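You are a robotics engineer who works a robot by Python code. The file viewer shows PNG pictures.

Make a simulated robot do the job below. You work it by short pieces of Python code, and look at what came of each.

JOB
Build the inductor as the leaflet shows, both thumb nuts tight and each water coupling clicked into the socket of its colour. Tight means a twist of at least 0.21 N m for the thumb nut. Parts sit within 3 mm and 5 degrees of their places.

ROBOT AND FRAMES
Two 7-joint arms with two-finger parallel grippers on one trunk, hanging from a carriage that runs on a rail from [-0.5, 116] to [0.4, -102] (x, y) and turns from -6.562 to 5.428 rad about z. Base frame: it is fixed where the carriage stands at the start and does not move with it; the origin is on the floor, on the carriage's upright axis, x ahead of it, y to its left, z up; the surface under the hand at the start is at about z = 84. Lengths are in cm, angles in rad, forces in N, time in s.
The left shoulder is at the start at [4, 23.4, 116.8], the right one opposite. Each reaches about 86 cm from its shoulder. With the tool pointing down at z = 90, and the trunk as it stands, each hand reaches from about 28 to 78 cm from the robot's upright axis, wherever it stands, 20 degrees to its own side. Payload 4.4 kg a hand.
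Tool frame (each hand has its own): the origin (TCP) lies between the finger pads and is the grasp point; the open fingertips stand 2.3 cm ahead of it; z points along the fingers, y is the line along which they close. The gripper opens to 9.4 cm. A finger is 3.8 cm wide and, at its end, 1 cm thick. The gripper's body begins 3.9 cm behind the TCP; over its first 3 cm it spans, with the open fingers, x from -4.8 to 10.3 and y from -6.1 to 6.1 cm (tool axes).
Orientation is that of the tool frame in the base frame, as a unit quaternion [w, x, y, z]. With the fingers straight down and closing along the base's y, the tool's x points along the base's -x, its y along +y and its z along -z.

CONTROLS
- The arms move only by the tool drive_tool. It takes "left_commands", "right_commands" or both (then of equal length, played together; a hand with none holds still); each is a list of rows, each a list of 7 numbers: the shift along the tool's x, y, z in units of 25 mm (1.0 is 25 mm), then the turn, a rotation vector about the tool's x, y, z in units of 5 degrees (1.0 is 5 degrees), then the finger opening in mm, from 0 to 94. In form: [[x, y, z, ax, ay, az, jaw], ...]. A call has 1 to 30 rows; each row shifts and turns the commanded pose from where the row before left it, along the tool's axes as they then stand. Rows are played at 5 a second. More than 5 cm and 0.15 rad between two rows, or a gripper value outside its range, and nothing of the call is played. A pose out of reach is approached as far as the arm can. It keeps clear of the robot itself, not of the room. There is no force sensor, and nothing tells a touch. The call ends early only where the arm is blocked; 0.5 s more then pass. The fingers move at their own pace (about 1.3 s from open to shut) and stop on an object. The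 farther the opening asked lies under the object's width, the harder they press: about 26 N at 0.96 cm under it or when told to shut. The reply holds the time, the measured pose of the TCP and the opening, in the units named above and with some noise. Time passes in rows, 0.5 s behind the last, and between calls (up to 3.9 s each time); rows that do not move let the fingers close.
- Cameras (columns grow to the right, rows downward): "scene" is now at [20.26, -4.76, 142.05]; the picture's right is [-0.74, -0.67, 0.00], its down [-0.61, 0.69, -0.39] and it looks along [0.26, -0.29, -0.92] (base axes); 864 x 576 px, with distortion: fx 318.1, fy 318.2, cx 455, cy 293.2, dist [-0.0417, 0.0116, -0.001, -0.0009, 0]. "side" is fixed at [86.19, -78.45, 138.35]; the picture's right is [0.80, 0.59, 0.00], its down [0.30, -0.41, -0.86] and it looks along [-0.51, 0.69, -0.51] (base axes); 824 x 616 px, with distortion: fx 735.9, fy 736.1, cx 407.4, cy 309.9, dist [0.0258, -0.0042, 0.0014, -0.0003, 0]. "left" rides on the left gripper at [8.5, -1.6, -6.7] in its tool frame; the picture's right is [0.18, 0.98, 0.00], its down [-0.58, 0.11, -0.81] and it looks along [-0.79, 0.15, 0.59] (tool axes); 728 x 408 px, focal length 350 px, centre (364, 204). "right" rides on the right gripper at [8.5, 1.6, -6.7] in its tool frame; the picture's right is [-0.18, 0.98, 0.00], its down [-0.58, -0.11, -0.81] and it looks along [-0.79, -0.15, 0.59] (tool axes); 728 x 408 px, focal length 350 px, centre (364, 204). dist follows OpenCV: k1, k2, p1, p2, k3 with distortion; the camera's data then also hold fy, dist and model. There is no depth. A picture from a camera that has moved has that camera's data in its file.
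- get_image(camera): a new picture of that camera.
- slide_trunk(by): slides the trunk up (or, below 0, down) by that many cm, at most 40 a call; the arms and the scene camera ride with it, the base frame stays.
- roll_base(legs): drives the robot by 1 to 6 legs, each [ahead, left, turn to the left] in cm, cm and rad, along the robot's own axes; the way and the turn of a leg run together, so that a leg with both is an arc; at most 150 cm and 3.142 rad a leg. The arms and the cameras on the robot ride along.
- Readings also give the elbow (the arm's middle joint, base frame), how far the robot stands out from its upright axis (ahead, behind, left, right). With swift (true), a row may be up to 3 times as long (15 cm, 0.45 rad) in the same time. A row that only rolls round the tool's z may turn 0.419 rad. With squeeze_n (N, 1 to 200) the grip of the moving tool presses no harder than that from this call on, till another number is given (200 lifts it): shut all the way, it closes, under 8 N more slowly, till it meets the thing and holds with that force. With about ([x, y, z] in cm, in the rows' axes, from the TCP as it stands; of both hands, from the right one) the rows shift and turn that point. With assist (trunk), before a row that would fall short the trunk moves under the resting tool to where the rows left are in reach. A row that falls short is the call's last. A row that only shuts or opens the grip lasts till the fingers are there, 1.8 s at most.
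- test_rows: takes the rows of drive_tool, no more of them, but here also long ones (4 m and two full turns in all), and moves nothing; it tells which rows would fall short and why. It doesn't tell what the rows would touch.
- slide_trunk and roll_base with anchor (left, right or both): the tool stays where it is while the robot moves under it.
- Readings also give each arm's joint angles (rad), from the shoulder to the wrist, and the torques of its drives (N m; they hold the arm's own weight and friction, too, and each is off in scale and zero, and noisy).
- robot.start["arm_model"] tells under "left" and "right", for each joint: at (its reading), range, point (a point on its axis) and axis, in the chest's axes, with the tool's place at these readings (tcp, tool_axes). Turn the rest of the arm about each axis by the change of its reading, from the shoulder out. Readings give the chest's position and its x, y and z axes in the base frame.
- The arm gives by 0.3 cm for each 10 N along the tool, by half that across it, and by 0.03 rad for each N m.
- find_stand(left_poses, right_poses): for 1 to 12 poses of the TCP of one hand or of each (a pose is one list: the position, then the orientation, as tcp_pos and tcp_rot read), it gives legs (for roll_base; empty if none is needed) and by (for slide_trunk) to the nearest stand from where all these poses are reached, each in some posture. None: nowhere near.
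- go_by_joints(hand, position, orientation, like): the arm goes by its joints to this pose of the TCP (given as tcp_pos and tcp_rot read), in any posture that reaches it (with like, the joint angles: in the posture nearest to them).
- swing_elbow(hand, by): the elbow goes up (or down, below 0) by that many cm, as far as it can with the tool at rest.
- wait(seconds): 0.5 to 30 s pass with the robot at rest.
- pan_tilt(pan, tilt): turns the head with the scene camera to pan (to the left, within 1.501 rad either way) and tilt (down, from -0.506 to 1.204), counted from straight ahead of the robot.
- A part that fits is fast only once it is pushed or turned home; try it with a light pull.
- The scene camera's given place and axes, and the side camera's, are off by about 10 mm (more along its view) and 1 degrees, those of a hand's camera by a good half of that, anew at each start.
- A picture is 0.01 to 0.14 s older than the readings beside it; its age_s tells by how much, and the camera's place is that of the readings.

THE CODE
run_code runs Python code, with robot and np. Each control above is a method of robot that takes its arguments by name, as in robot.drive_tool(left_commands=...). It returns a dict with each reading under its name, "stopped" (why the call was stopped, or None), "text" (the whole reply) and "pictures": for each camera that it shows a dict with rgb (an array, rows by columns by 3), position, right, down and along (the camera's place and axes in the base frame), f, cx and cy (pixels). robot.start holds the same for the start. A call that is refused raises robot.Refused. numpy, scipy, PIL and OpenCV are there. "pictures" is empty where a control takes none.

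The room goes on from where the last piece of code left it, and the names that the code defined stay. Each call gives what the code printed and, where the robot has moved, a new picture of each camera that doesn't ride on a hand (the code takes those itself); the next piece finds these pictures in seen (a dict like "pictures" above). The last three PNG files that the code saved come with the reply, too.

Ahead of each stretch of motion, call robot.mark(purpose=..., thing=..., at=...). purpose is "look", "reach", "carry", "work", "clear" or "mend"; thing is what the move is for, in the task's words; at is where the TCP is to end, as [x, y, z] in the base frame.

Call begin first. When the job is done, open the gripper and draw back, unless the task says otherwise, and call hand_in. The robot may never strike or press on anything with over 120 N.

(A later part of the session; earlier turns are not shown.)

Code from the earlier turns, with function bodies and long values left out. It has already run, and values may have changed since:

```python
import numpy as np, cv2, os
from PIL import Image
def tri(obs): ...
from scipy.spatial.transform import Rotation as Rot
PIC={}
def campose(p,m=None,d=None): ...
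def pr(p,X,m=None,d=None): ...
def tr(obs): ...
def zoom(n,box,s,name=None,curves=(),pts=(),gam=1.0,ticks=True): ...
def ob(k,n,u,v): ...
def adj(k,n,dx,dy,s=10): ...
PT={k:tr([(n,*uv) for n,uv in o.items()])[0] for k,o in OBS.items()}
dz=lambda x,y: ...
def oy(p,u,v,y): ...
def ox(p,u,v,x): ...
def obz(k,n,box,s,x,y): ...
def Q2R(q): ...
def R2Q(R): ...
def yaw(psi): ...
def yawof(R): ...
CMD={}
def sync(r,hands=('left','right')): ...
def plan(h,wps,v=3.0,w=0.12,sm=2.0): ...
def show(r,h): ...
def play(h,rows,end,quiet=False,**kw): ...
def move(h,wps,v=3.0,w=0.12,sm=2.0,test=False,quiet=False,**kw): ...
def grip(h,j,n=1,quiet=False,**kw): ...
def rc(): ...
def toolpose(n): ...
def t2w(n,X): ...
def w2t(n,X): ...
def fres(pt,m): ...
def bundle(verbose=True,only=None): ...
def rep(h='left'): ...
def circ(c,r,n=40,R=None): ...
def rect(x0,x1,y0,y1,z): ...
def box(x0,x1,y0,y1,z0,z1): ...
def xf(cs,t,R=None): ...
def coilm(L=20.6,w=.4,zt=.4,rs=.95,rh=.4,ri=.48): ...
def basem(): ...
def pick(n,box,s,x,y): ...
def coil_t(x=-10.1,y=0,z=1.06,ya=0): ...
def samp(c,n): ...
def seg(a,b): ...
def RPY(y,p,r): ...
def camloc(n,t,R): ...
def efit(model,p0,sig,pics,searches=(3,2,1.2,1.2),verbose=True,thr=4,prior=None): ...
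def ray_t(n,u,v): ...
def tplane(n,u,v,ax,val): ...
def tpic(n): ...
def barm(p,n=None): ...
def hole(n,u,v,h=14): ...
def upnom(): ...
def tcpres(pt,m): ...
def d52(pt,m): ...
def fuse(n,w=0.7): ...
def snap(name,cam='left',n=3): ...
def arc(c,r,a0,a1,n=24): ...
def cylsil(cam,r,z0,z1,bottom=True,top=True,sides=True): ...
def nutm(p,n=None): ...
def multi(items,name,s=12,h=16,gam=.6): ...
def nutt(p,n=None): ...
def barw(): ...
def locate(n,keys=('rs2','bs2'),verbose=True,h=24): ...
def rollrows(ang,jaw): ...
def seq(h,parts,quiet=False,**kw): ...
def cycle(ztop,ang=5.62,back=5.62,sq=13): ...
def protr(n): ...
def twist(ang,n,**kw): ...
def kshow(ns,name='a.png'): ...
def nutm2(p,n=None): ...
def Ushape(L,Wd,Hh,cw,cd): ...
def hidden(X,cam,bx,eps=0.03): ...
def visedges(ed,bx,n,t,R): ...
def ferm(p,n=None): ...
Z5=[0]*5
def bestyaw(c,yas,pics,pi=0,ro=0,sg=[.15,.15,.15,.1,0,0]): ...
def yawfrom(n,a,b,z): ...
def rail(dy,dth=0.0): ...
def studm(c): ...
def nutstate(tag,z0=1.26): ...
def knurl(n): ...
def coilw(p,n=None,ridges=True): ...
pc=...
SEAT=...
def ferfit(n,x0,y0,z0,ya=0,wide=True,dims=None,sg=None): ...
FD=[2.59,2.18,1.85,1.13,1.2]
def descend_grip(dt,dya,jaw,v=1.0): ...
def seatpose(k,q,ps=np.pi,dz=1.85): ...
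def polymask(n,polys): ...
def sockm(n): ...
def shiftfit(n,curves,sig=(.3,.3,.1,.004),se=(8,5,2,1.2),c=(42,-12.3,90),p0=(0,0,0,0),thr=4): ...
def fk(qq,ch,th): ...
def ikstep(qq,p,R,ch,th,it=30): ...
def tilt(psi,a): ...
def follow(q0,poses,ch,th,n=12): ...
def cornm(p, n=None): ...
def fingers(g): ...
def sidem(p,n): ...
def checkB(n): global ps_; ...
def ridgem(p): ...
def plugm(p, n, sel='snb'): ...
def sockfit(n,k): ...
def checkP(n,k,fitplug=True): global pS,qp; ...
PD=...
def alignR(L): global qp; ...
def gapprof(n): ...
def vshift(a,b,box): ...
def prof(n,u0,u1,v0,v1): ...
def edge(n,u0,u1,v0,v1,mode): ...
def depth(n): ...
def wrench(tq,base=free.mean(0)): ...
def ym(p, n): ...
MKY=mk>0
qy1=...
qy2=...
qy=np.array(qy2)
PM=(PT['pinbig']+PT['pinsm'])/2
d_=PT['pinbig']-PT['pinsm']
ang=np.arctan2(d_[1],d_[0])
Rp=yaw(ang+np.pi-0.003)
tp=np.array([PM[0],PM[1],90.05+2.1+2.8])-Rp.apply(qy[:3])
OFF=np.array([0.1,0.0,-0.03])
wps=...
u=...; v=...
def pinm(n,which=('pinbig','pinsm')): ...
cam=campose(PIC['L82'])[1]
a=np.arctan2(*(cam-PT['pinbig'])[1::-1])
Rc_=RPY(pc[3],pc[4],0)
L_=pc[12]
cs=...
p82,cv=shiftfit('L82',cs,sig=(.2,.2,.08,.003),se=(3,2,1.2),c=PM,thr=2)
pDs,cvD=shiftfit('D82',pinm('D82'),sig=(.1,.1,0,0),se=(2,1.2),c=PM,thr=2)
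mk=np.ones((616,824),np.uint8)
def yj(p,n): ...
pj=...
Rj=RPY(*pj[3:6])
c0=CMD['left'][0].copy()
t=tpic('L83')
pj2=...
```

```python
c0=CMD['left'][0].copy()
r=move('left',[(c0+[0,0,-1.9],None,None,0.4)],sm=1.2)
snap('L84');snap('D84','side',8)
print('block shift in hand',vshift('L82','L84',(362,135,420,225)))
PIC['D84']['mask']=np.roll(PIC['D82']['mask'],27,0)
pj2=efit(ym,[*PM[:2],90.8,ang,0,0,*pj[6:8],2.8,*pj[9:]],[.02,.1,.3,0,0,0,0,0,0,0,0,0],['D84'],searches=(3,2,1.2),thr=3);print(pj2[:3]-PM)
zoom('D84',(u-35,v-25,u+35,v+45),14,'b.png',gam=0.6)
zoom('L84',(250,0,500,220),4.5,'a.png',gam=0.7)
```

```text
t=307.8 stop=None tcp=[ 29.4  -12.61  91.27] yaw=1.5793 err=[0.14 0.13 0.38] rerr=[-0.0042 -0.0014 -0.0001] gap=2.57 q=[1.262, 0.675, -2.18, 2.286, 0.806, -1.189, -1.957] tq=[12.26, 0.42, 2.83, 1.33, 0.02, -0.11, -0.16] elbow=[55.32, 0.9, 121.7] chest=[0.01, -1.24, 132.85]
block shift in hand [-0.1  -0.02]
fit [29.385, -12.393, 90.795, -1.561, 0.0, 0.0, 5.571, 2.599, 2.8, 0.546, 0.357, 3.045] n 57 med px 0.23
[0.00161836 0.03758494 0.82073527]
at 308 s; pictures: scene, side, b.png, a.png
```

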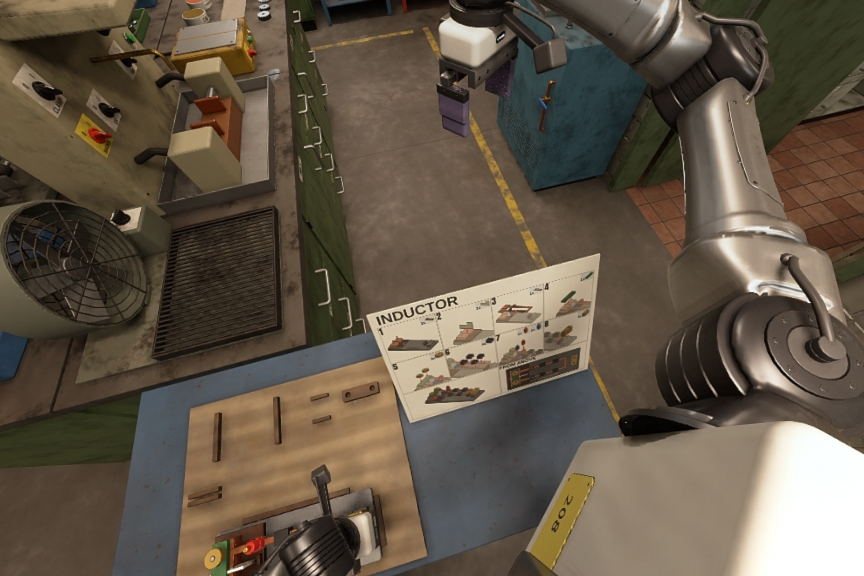

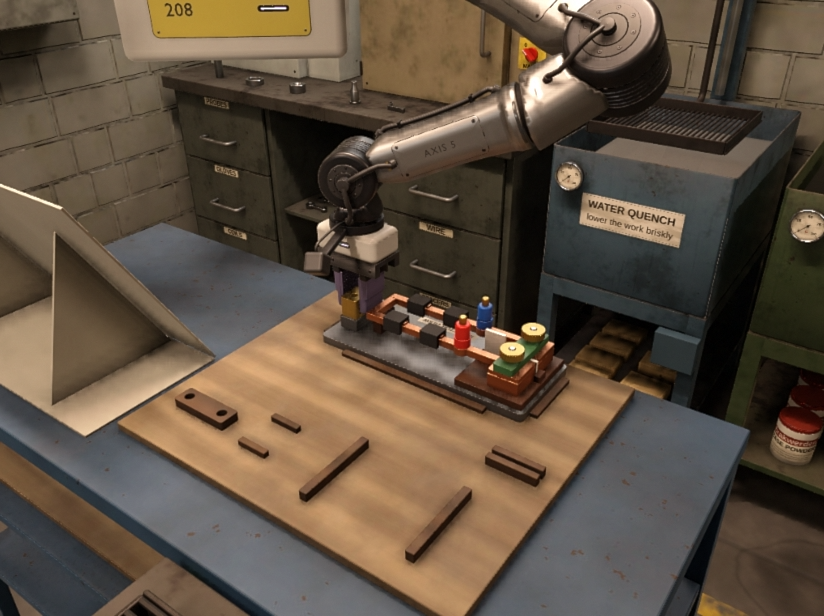

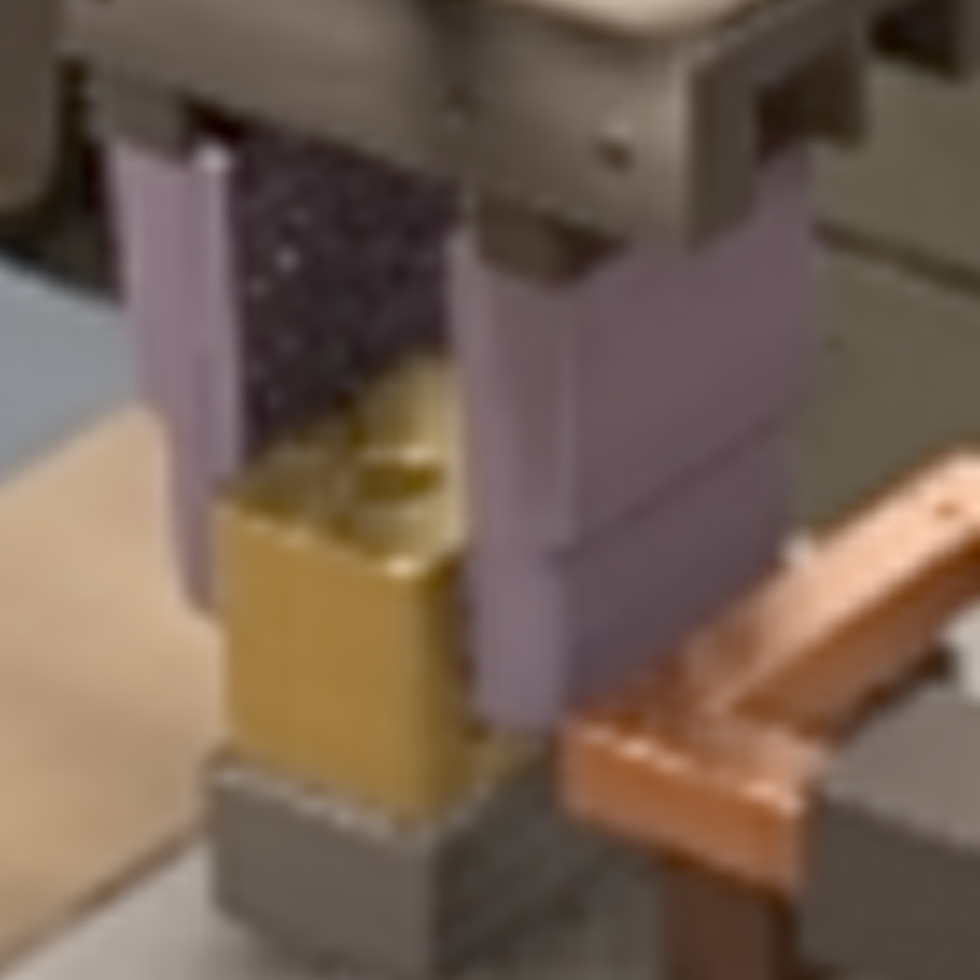

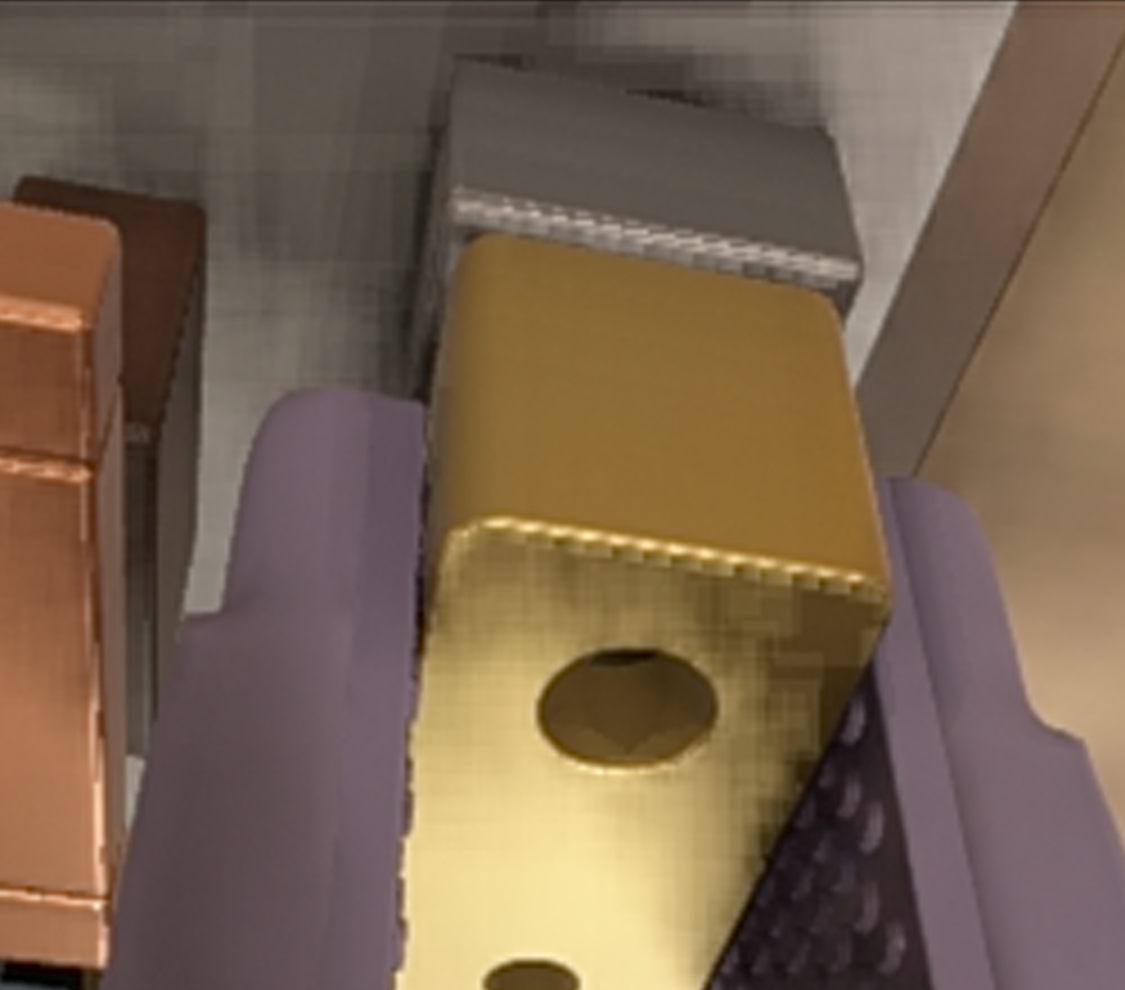

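```python
robot.mark(purpose='clear',thing='yellow block',at=[40.0,-28.0,103.0])
r=seq('left',[('m',[0,0,0.3],33),('g',33,1)],quiet=True)
c0=CMD['left'][0].copy()
wps=[(c0+[0,0,3.6],None,33,1.5),(np.array([32.0,-18.0,99.0]),None,80,2.8),(np.array([40.0,-28.0,103.0]),None,94,3.0)]
t=move('left',wps,test=True)
if 'every row' in t['text']:
    r=move('left',wps)
    snap('L85');snap('D85','side',8);snap('S85','scene',6)
    zoom('L85',(0,0,728,408),2,'a.png',gam=0.8)
    zoom('D85',(310,270,590,430),5,'b.png',gam=0.8)
    zoom('S85',(190,470,400,576),6,'c.png',gam=0.8)
```

```text
12 every row is in reach
t=311.6 stop=None tcp=[ 40.08 -27.79 103.  ] yaw=1.5807 err=[0.08 0.21 0.  ] rerr=[-0.0028 -0.0028  0.0013] gap=9.39 q=[1.585, 0.635, -1.988, 1.951, 1.421, -1.189, -2.459] tq=[18.52, 0.33, 7.95, 0.36, 0.18, -0.14, 0.0] elbow=[56.01, -2.55, 131.51] chest=[-0.11, -1.21, 132.59]
at 312 s; pictures: scene, side, a.png, b.png, c.png
```

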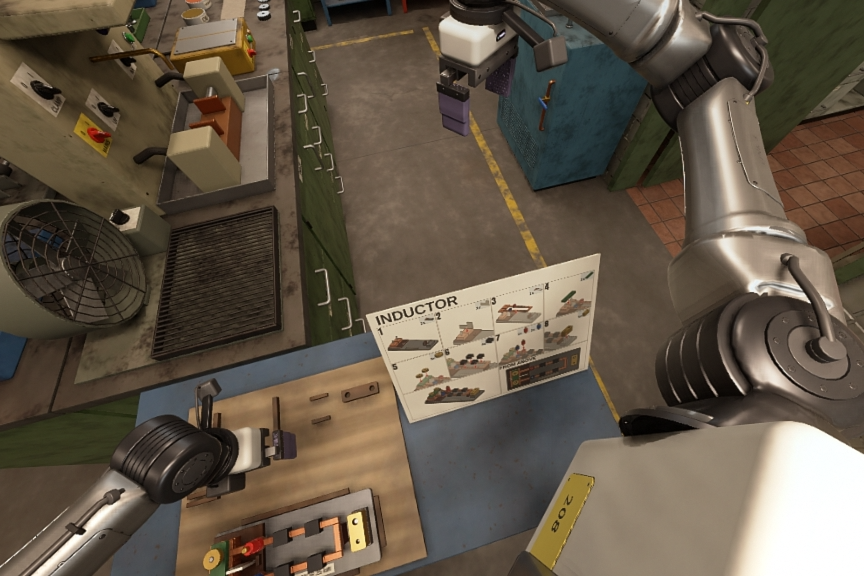

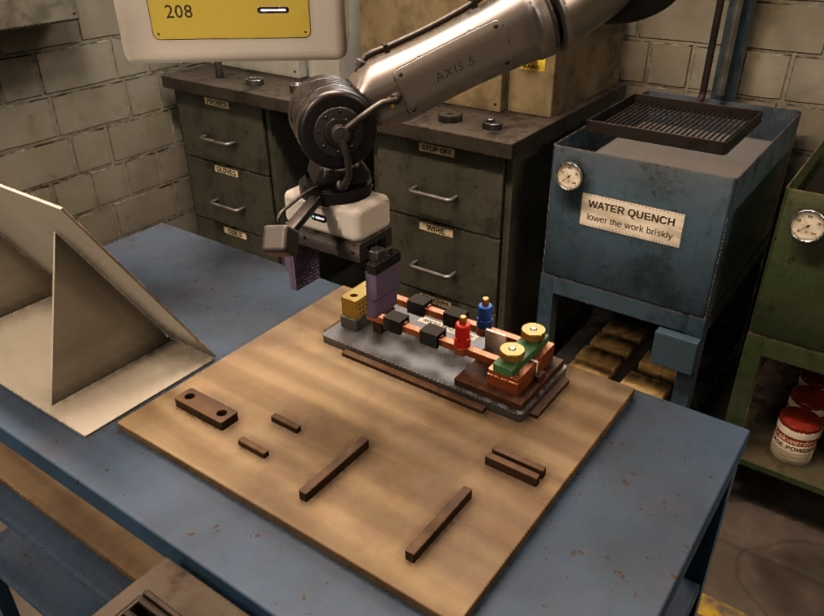

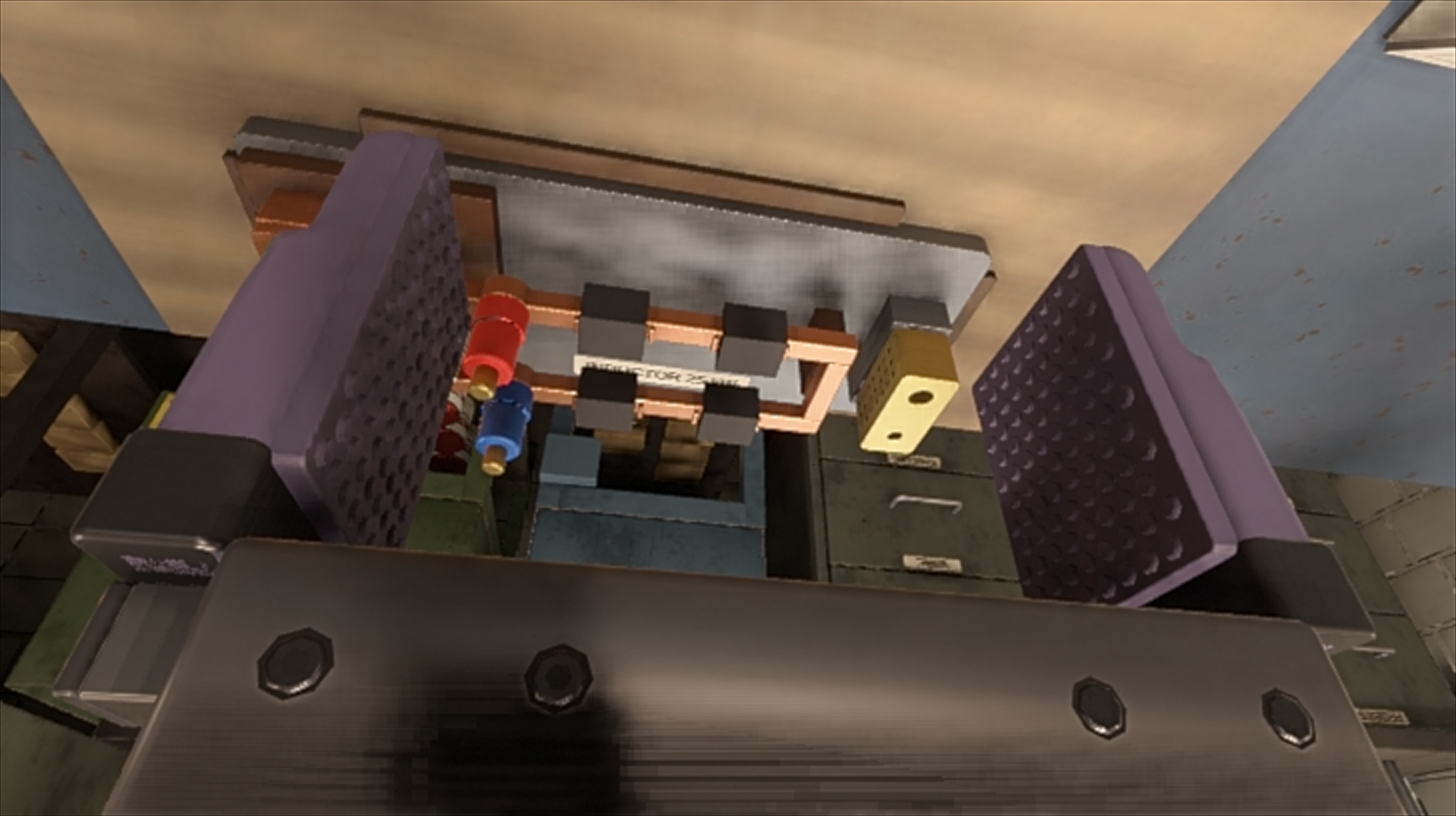

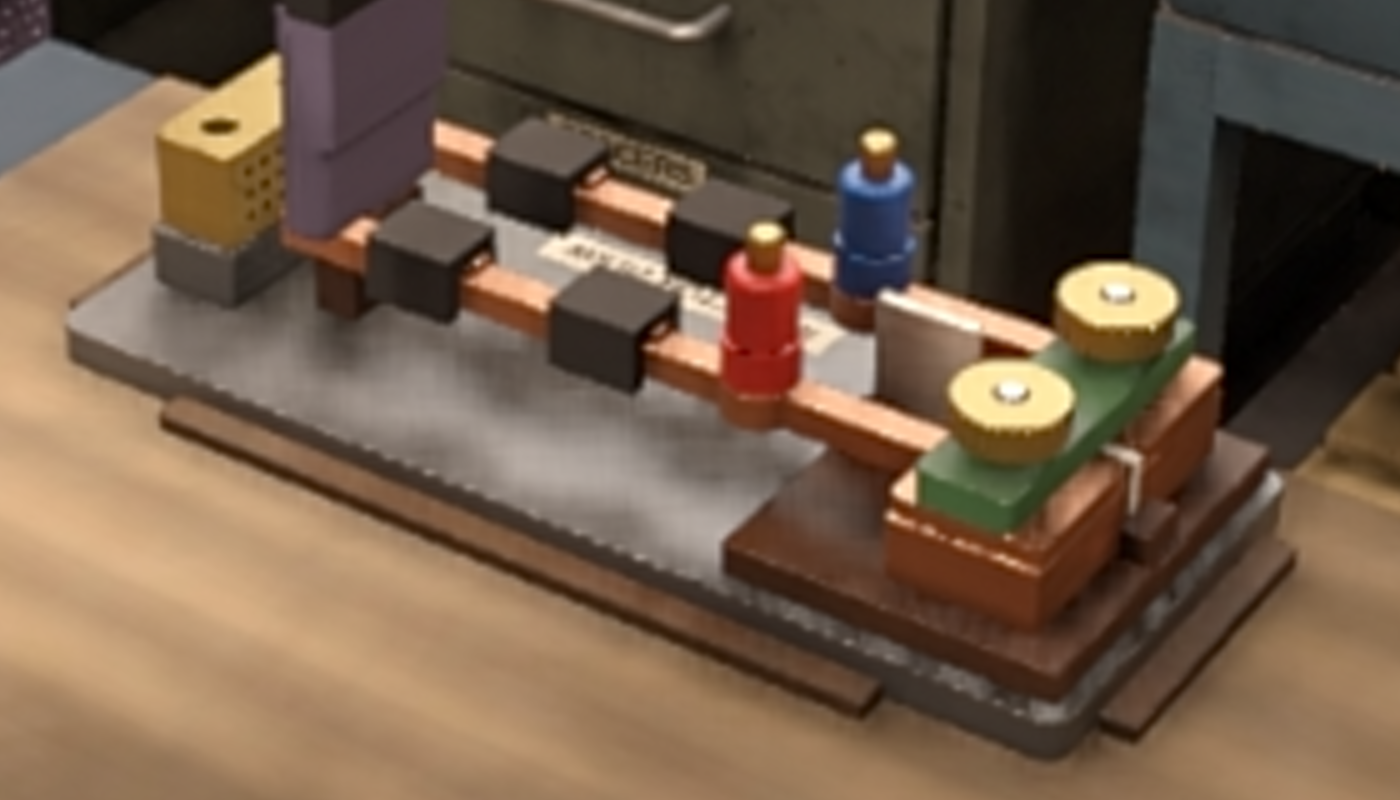

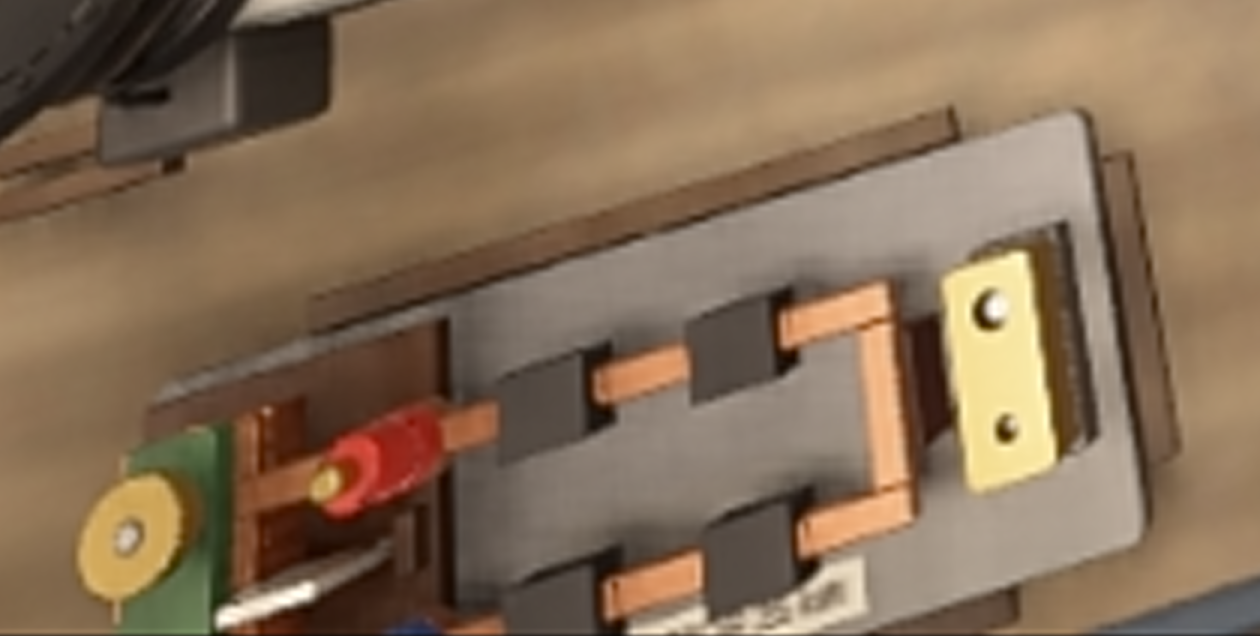

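```python
mk=np.ones((408,728),np.uint8);cv2.fillPoly(mk,[np.array([(185,62),(225,66),(238,160),(200,275),(30,275)],np.int32)],0);PIC['L85']['mask']=mk>0
p85,cv=shiftfit('L85',[c for k in SEAT for c in ferm([*SEAT[k],0.005,0,0,*FD],'L85')],sig=(.3,.3,.1,.003),se=(4,3,2,1.2),thr=3)
for k in SEAT:
    f=efit(lambda p,n:ferm([*(np.array(p[:3])+(p85[:3] if n=='L85' else 0)),*p[3:]],n),[*SEAT[k],0.005,0,0,*FD],[.2,.1,.2,.02,.02,.02]+Z5,['L85','D85'],searches=(2,1.2),thr=3,verbose=False);print(k,(f[:3]-SEAT[k]).round(2),np.degrees(f[3:6]).round(1))
for k in('rs2','bs2'):
    f=efit(lambda p,n:plugm([*(np.array(p[:3])+(p85[:3] if n=='L85' else 0)),*p[3:]],n,'nb'),[*(PT[k]+[0,0,1.82]),0,0,*PD],[.1,.1,.2,.02,.02]+[0]*6,['L85','D85'],searches=(2,1.2),thr=3,verbose=False);print(k,(f[:3]-PT[k]).round(2),np.degrees(f[3:5]).round(1))
f=efit(lambda p,n:ym([*(np.array(p[:3])+(p85[:3] if n=='L85' else 0)),*p[3:]],n),[*PM[:2],90.8,ang,0,0,5.55,2.6,2.8,.53,.34,3.0],[.2,.2,.2,.02,.02,.02]+[0]*6,['L85','S85'],searches=(2,1.2),thr=3,verbose=False);print('yellow',(f[:3]-[*PM[:2],90.8]).round(2),np.degrees([f[3]-ang,f[4],f[5]]).round(1))
print('nuts vs earlier',vshift('D38','D85',(498,320,552,372)),'brown bar',vshift('D','D85',(172,386,240,430)),'leaflet',vshift('D','D85',(20,190,130,300)),'base plate',vshift('D','D85',(440,372,530,420)))
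W=Image.new('RGB',(1400,700))
for i,n in enumerate(['D38','D85']):W.paste(zoom(n,(485,310,565,390),8.75,gam=0.8),(700*i,0))
W.save('a.png')
```

```text
fit [0.079, -0.003, 0.244, 0.002] n 469 med px 0.27
rf [-0.01  0.02 -0.02] [2.1 1.1 0.1]
rn [ 0.01  0.1  -0.07] [ 0.6 -0.1  1.3]
bf [-0.08  0.06 -0.06] [0.7 0.1 0.7]
bn [ 0.03  0.12 -0.11] [ 0.7 -0.3  0.7]
rs2 [-0.03  0.11  1.66] [-1.1 -0.4]
bs2 [-0.04  0.08  1.74] [-1.2 -2.4]
yellow [-0.04  0.03 -0.02] [ 0.2  0.5 -0.8]
nuts vs earlier [ 0.01 -0.18] brown bar [-0.09 -0.04] leaflet [-0.01  0.  ] base plate [-0.24  0.02]
at 312 s; pictures: a.png
```

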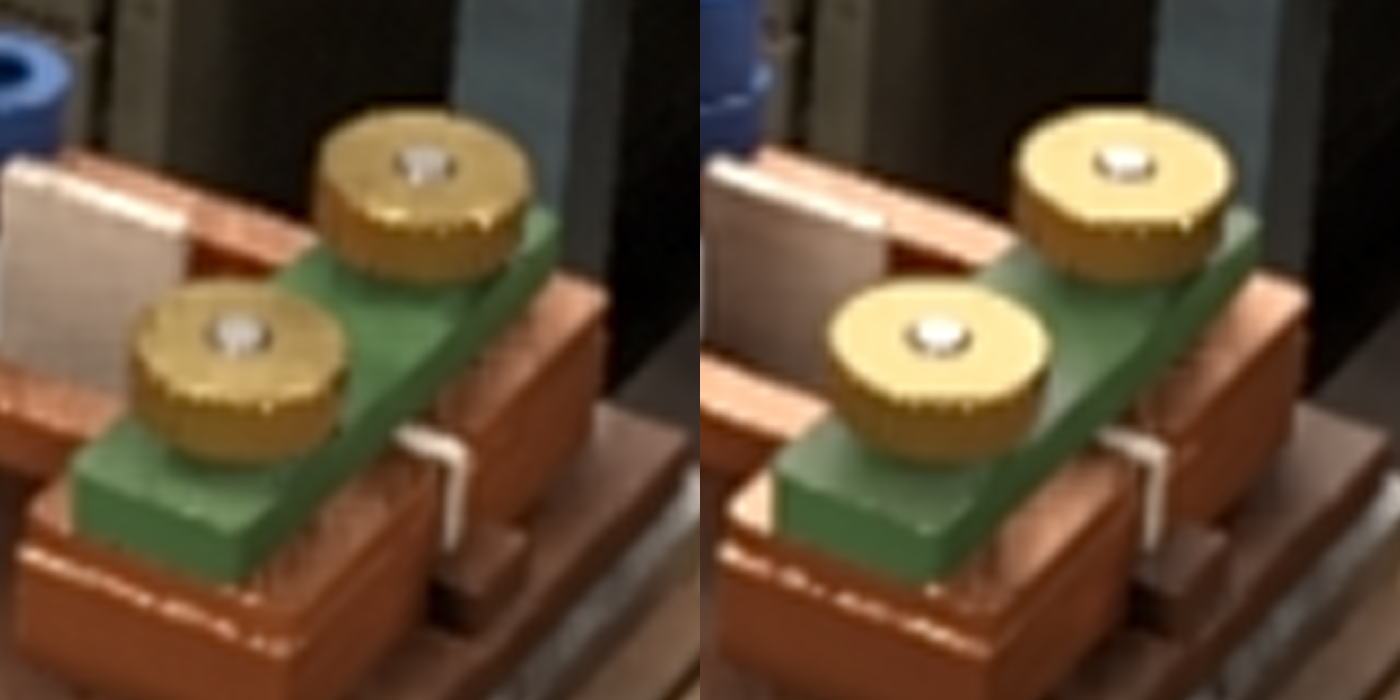

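Request:
hand_in()

```text
Handed in.
```

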